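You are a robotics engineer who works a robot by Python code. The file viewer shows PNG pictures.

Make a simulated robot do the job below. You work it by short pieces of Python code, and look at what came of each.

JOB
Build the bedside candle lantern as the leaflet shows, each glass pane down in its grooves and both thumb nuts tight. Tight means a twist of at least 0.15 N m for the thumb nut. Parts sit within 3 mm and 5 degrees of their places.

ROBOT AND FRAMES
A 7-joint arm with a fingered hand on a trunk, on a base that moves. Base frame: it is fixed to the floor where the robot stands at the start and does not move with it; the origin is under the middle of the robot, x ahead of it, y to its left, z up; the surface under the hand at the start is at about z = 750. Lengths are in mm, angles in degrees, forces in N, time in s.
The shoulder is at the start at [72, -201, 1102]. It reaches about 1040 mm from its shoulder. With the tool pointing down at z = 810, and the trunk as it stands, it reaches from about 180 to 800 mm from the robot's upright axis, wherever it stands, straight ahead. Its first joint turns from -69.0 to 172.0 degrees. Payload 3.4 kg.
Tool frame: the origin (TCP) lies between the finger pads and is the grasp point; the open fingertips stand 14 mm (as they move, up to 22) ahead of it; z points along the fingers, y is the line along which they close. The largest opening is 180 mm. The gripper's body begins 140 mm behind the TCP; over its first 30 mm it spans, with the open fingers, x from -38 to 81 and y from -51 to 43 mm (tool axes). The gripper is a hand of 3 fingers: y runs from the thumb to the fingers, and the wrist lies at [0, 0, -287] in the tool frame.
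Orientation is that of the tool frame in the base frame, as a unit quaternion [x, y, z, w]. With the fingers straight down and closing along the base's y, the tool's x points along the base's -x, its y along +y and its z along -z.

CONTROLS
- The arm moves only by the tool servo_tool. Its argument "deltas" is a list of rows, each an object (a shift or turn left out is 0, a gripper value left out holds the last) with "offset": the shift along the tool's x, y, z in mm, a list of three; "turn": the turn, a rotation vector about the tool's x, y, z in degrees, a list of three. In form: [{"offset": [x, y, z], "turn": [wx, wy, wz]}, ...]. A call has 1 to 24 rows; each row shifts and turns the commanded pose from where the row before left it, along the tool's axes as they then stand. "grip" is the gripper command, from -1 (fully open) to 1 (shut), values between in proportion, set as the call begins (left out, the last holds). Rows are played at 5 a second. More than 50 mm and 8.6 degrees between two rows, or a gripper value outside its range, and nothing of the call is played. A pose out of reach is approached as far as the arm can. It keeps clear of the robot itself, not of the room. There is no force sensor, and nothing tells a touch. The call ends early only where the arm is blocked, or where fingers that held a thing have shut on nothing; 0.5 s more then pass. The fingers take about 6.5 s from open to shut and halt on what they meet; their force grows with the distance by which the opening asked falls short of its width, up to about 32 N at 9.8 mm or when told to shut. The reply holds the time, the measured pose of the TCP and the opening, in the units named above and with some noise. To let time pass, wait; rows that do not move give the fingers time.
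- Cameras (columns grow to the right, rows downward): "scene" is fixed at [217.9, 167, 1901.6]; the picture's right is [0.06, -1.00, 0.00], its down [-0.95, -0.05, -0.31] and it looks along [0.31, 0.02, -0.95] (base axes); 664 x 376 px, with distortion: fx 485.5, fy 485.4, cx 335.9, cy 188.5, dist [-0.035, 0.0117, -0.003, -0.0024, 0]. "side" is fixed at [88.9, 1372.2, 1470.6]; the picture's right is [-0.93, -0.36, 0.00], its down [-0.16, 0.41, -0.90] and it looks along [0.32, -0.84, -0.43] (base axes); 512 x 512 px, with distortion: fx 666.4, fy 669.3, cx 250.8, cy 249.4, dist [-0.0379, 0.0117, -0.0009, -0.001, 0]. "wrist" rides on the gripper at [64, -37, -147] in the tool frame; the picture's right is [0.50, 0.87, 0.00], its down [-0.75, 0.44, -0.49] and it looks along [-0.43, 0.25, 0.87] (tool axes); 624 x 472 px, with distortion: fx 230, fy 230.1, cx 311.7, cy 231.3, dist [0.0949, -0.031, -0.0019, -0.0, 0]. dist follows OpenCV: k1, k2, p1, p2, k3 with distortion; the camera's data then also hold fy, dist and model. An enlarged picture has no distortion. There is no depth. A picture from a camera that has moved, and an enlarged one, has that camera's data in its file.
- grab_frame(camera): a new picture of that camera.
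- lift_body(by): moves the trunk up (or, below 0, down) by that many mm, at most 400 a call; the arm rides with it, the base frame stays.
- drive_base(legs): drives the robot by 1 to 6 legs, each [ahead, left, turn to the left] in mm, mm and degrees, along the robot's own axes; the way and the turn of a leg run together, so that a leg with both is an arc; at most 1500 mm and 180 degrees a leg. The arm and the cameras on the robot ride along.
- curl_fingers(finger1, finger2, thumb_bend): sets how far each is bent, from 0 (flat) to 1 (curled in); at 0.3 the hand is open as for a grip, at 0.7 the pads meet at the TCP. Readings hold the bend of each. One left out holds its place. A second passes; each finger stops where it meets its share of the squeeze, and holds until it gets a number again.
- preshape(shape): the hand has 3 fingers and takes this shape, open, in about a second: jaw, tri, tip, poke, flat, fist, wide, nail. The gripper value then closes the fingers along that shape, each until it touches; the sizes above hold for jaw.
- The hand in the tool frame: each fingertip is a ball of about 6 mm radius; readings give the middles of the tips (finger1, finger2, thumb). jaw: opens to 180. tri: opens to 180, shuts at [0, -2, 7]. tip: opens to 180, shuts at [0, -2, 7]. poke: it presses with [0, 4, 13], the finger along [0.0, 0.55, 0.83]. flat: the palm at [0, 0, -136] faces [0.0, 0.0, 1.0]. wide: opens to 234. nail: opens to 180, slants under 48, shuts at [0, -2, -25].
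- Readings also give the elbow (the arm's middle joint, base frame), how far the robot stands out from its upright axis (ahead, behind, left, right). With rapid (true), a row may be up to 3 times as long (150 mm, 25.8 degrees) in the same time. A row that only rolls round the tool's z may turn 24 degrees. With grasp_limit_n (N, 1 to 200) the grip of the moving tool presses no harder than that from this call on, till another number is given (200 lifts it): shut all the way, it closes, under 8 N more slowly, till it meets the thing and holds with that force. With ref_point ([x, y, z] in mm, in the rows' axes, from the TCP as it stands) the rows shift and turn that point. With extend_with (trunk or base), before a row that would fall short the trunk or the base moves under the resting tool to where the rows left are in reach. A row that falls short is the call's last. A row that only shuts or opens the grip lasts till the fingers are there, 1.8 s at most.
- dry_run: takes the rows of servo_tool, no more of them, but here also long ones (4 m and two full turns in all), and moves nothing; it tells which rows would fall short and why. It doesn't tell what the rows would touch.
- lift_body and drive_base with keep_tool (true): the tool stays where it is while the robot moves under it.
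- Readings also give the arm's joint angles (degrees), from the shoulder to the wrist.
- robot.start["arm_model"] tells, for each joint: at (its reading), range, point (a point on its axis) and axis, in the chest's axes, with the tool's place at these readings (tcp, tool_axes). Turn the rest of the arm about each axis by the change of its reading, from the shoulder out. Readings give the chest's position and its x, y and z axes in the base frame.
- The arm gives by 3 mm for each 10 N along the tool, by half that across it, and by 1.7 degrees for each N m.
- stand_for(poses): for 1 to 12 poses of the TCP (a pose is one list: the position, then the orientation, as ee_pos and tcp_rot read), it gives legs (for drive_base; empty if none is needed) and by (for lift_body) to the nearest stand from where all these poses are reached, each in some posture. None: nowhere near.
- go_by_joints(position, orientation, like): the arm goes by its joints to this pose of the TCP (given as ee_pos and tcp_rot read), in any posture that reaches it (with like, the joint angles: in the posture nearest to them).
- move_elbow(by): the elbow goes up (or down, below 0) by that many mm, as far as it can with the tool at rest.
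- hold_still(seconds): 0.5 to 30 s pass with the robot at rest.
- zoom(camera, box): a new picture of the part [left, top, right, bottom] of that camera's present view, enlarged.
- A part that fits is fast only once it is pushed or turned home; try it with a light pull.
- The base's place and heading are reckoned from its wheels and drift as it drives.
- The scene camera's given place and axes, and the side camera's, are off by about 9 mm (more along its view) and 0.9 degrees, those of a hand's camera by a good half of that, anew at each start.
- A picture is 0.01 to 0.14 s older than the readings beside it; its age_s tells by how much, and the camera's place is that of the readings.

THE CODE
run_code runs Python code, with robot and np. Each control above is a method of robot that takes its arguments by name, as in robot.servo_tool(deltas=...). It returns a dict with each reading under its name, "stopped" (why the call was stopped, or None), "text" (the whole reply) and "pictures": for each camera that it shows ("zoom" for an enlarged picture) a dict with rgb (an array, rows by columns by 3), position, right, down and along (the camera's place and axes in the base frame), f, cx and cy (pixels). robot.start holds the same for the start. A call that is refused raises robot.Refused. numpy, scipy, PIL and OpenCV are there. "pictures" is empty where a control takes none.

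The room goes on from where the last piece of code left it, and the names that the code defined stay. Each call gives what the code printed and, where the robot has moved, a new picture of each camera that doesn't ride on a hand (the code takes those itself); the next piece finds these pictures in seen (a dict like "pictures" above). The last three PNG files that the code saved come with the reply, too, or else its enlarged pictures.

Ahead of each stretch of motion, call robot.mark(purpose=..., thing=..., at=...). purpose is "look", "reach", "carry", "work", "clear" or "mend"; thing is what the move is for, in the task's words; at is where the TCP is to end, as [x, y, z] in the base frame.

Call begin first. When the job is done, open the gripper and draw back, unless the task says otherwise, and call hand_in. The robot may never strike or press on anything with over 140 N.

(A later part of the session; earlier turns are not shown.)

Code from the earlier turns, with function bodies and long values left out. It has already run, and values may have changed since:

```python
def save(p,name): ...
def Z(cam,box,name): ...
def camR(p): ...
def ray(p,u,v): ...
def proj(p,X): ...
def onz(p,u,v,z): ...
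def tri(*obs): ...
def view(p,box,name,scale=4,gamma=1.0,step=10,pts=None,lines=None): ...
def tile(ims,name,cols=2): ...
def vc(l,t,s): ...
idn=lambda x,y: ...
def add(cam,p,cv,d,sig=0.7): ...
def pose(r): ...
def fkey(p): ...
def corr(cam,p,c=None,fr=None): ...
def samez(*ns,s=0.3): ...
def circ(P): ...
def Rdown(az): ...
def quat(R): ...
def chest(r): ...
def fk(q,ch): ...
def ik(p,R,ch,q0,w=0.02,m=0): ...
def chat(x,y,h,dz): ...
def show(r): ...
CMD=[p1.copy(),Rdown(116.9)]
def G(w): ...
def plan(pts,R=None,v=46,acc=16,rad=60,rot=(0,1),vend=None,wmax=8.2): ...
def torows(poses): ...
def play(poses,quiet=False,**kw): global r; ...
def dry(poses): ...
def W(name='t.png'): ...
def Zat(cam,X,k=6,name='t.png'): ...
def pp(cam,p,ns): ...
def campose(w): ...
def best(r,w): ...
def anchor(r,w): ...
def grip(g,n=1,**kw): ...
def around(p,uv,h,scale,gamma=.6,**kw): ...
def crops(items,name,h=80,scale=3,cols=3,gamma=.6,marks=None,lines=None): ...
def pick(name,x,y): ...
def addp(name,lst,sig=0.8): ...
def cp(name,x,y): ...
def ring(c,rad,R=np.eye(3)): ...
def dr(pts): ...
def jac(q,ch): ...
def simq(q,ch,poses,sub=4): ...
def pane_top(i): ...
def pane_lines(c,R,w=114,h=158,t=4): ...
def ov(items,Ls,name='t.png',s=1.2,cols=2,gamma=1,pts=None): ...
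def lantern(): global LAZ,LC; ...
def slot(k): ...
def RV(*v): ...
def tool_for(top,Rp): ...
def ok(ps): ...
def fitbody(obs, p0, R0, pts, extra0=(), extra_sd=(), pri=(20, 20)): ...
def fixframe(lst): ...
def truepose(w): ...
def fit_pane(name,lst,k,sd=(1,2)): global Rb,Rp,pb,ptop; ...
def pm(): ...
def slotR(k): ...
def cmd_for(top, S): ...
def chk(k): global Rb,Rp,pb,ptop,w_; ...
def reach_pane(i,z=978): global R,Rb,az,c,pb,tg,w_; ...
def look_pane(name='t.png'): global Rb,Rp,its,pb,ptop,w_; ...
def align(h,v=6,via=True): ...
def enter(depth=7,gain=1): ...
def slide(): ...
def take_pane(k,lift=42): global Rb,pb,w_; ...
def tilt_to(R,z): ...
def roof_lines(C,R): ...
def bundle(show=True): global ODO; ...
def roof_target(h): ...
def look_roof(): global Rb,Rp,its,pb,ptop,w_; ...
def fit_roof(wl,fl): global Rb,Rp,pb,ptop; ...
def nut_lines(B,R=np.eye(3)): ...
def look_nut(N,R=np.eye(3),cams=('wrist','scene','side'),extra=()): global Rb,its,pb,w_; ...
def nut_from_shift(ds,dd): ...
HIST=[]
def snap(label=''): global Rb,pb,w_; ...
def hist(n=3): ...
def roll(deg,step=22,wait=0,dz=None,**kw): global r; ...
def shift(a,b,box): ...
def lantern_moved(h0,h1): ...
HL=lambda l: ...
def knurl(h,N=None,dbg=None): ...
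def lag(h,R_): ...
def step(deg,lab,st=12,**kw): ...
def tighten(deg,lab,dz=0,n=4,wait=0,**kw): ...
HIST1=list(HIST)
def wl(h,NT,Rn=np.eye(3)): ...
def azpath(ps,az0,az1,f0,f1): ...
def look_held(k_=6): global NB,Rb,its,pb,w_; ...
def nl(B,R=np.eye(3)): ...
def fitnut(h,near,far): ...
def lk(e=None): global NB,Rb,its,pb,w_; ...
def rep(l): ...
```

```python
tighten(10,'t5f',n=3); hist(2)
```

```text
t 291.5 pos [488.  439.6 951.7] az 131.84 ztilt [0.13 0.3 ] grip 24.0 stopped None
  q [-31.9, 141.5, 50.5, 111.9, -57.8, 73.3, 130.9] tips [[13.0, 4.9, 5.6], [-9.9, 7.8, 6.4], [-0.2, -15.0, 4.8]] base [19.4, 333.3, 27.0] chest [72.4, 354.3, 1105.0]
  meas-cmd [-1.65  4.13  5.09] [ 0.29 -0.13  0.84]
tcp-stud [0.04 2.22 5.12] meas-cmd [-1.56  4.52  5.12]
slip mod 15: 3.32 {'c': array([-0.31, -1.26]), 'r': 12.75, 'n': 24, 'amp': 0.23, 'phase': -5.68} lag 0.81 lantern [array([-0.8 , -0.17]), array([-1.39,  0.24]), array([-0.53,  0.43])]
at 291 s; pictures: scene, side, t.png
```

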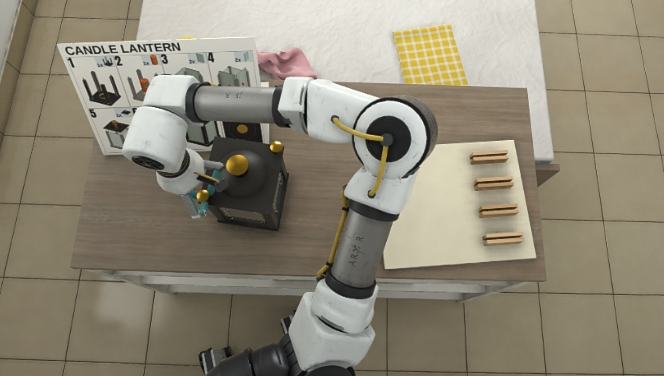

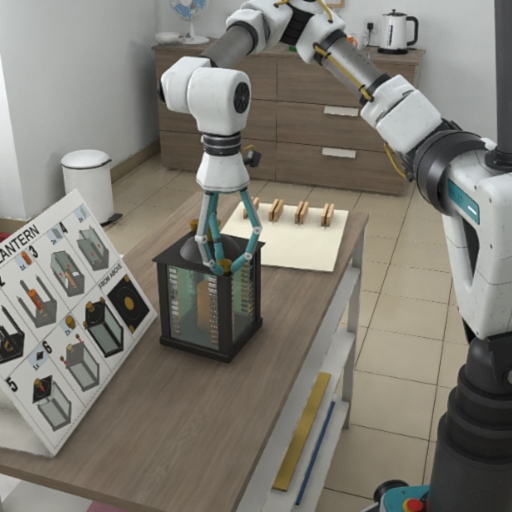

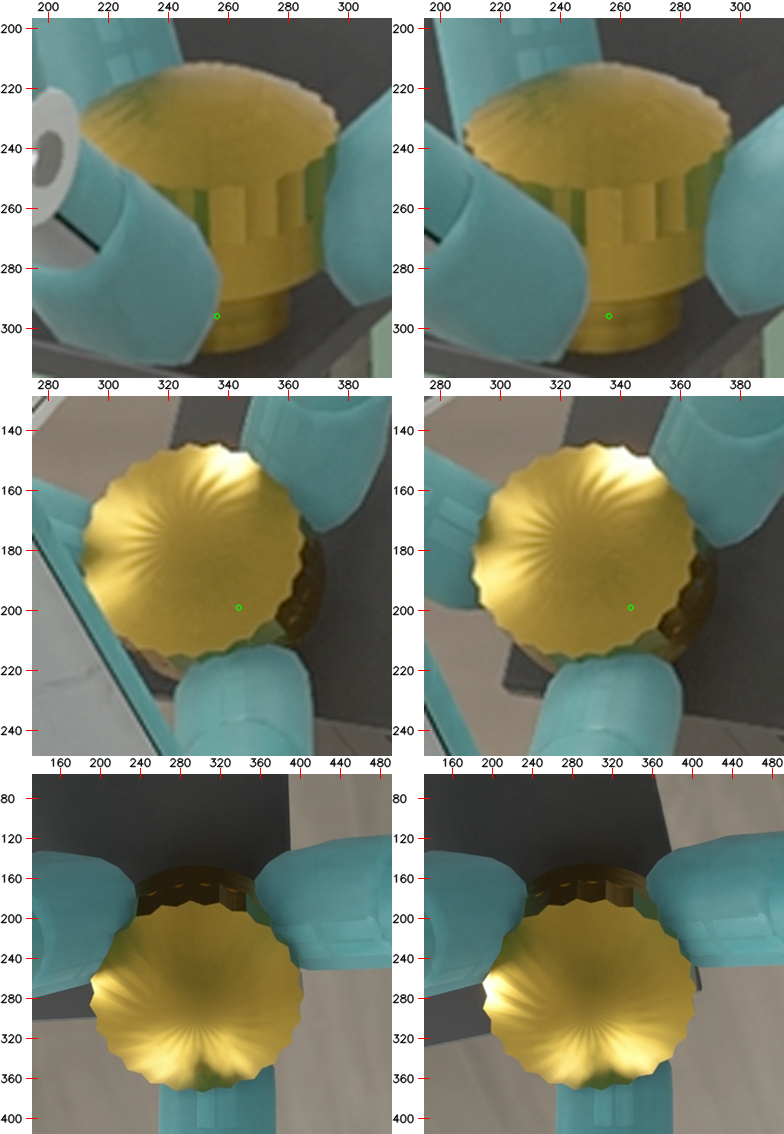

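```python
END=np.array([440,420,1060.])
robot.mark(purpose='clear',thing='thumb nut',at=END.tolist())
c=CMD[0].copy(); S=CMD[1].copy()
play([(c+[0,0,z],S) for z in (1,2.2,3.2,4,4)],grip=G(35)); rep('rel'); hist(2)
ps=plan([CMD[0]+[0,0,70],END],v=30,acc=10,rad=30); print(len(ps),ok(ps))
```

```text
t 292.7 pos [487.1 436.5 952.7] az 130.96 ztilt [ 0.04 -0.11] grip 32.3 stopped None
  q [-31.5, 141.8, 50.3, 111.9, -57.5, 73.8, 131.6] tips [[18.4, 8.3, 6.7], [-17.9, 11.4, 6.4], [0.0, -18.8, 5.5]] base [19.4, 333.2, 26.9] chest [71.2, 353.4, 1105.1]
  meas-cmd [-2.55  1.03  2.09] [-0.11 -0.04 -0.04]
tcp-stud [-0.43 -1.15  6.62] meas-cmd [-2.03  1.15  2.62]
rel {'c': array([-2.65,  0.78]), 'r': 12.65, 'n': 24, 'amp': 0.24, 'phase': -7.41} [array([-0.77, -0.19]), array([-1.36,  0.23]), array([-0.5 ,  0.43])] 0.0
8 True
at 293 s; pictures: scene, side, t.png
```

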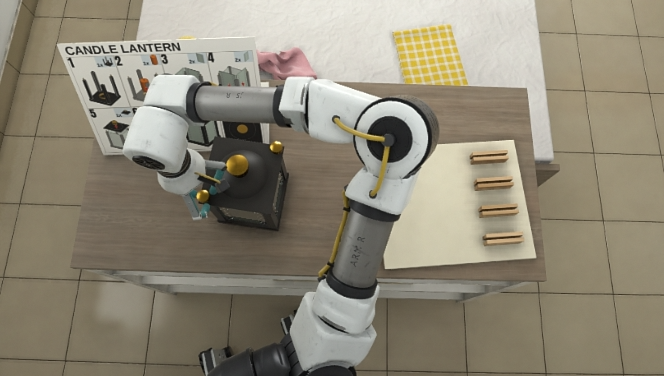

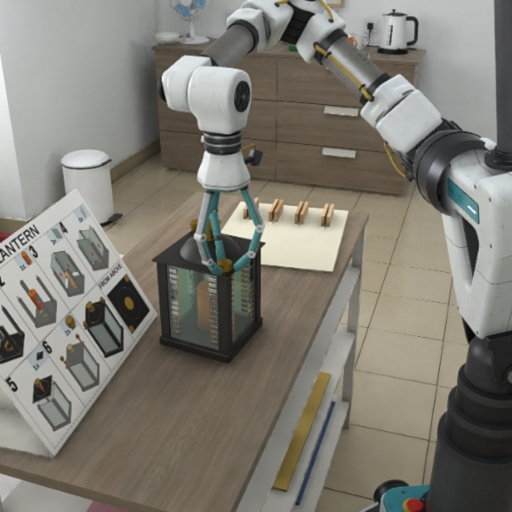

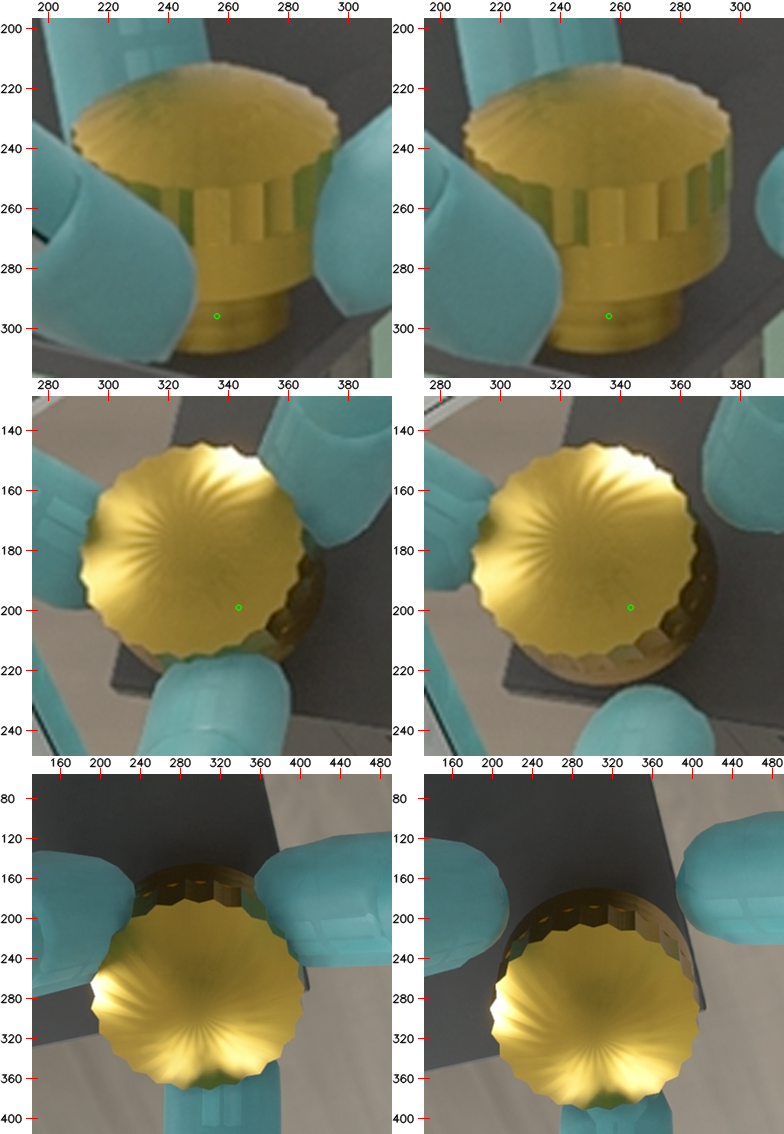

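```python
END=np.array([400,400,1060.])
robot.mark(purpose='clear',thing='thumb nut',at=END.tolist())
ps=plan([CMD[0]+[0,0,75],END],v=32,acc=10,rad=35)
if ok(ps): play(ps,grip=G(85))
Xc=np.array([547,368,865.])
a=Zat('side',Xc,3,'a.png'); b=Zat('scene',Xc,3,'b.png'); w=W('w.png')
```

```text
t 295.1 pos [ 398.5  402.3 1062. ] az 130.96 ztilt [0.11 0.04] grip 84.8 stopped None
  q [-18.3, 138.4, 58.1, 118.0, -46.0, 84.7, 137.1] tips [[42.9, 24.2, 7.5], [-41.8, 24.1, 8.1], [0.2, -48.9, 6.6]] base [19.4, 333.3, 26.9] chest [71.8, 351.5, 1105.4]
  meas-cmd [-1.5  2.3  2. ] [ 0.04 -0.11 -0.04]
at 295 s; pictures: scene, side, a.png, b.png, w.png
```

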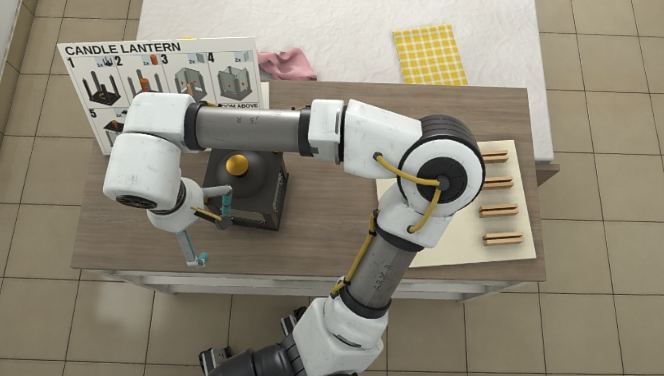

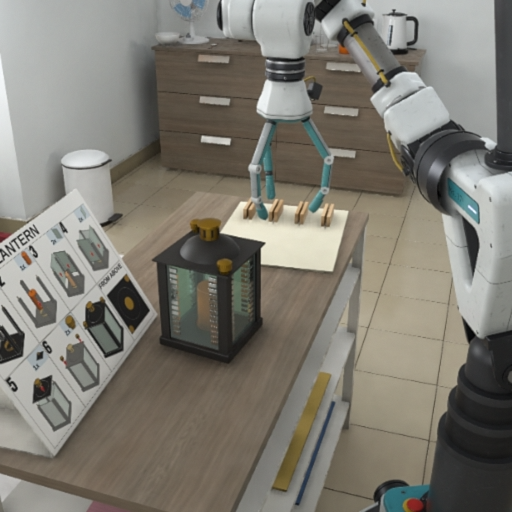

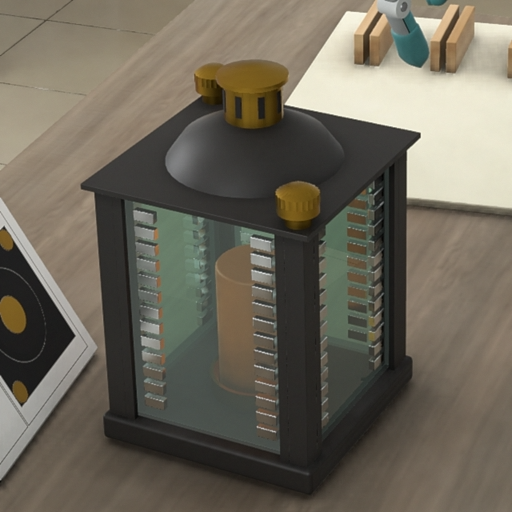

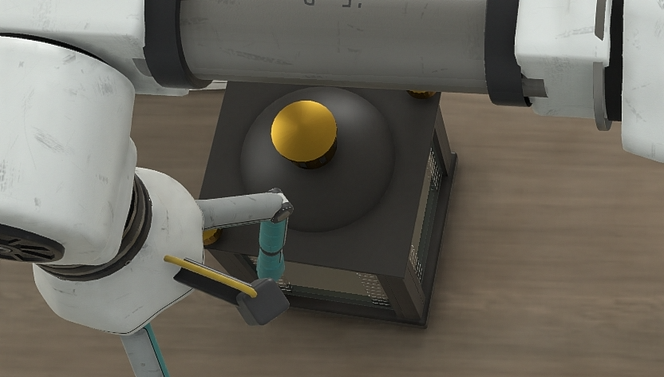

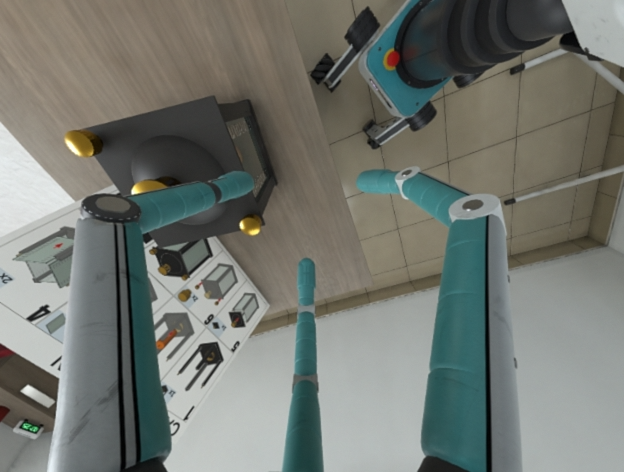

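```python
a=Zat('side',np.array([547,368,945.]),4.2,'t.png'); b=Zat('side',np.array([547,368,790.]),4.2,'t.png'); c=Z('side',[0,190,200,460],'t.png'); d=Z('wrist',[45,80,290,265],'t.png')
tile([view(p,[0,0,624,512],None,1.3,.7,80) for p in (a,b,c,d)],'t.png',2)
now=Z('side',[145,210,275,370],'u.png'); import os; os.remove('u.png')
print([shift(HIST[0]['dL'],now,bx)[0].round(2) for bx in ([90,380,160,450],[280,430,350,490],[380,320,440,380],[60,130,130,200],[380,80,440,130],[170,15,270,70])])
```

```text
[array([-0.77, -0.18]), array([-1.17,  0.28]), array([-0.48,  0.44]), array([-0.81, -0.15]), array([-0.36,  0.43]), array([-1.99,  0.07])]
at 295 s; pictures: t.png
```

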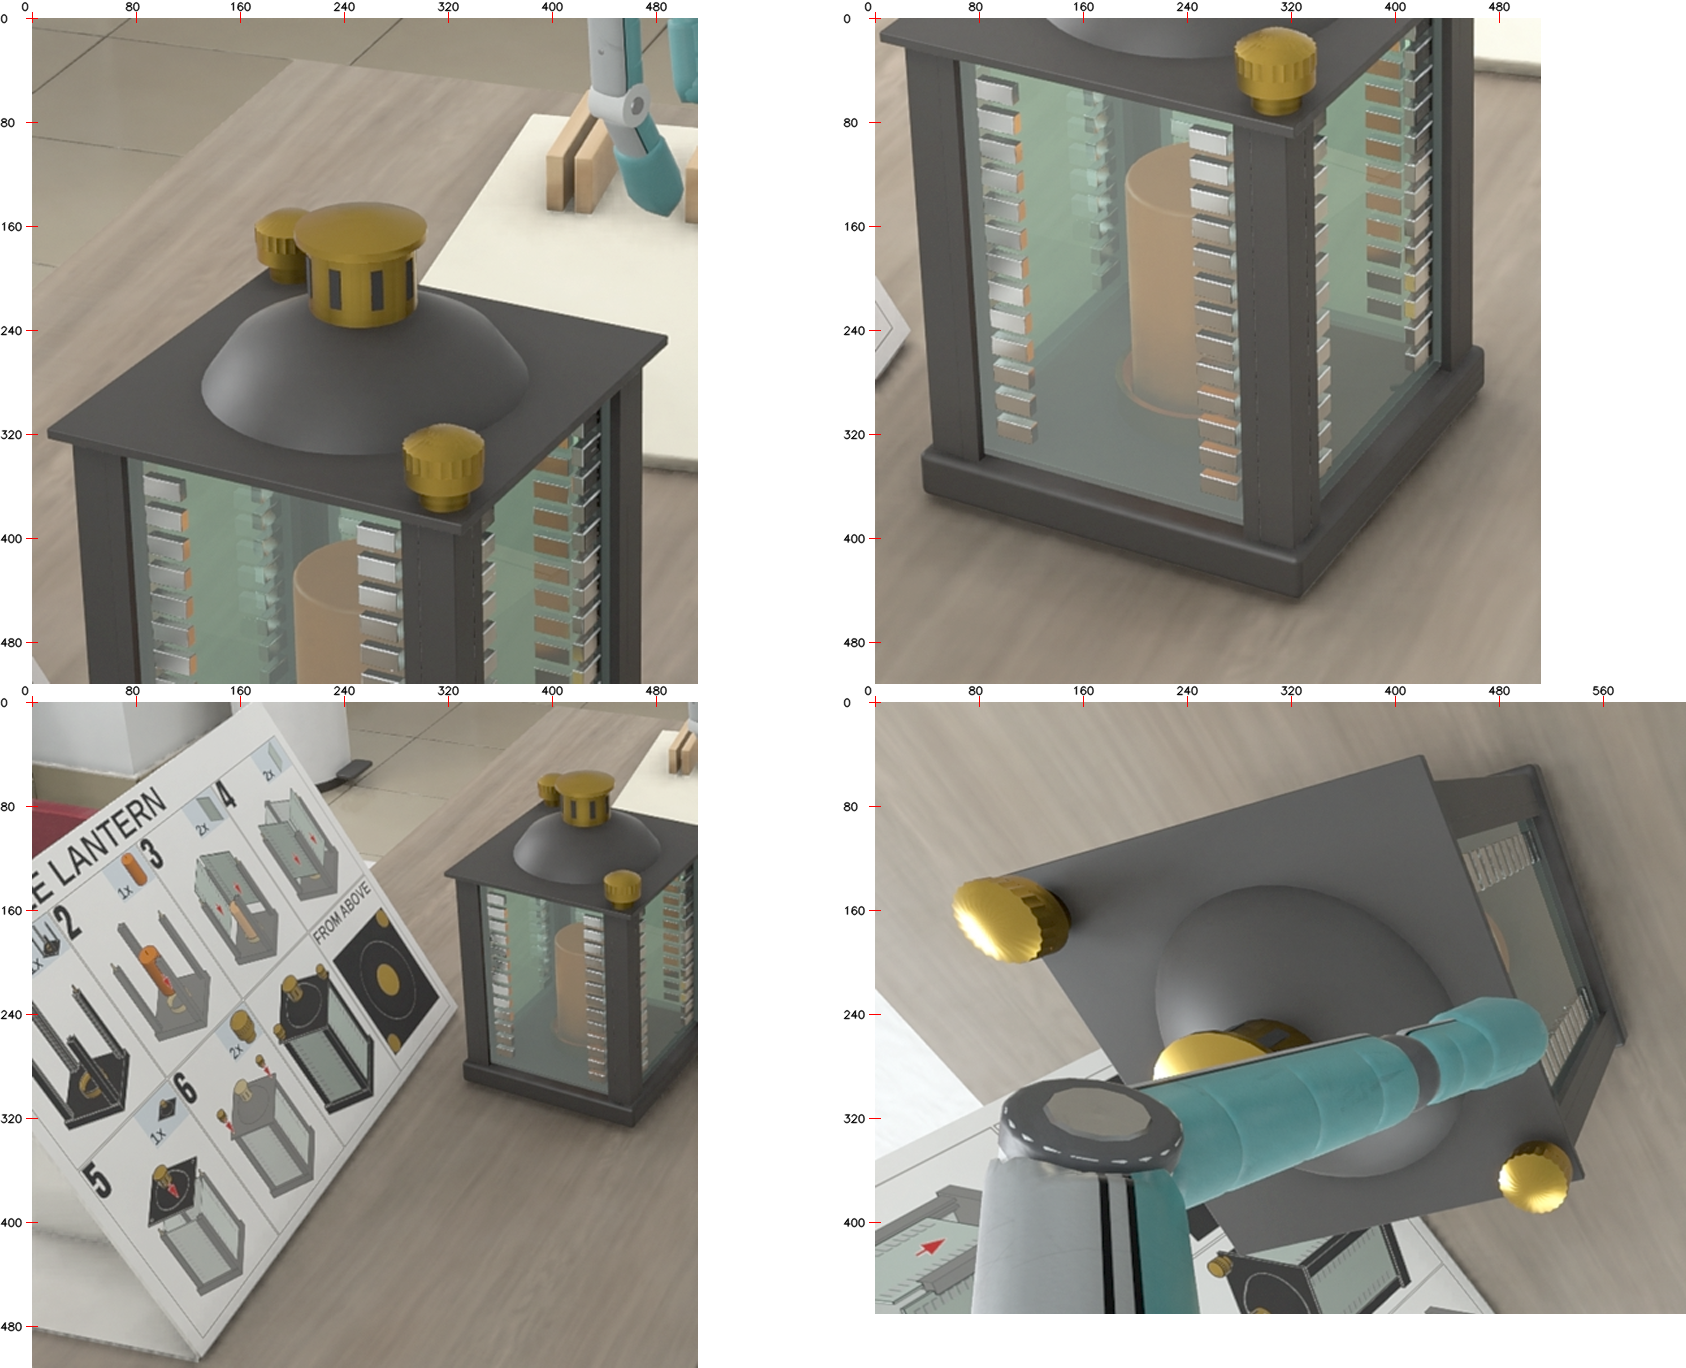

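Request:
hand_in()

```text
Handed in.
```

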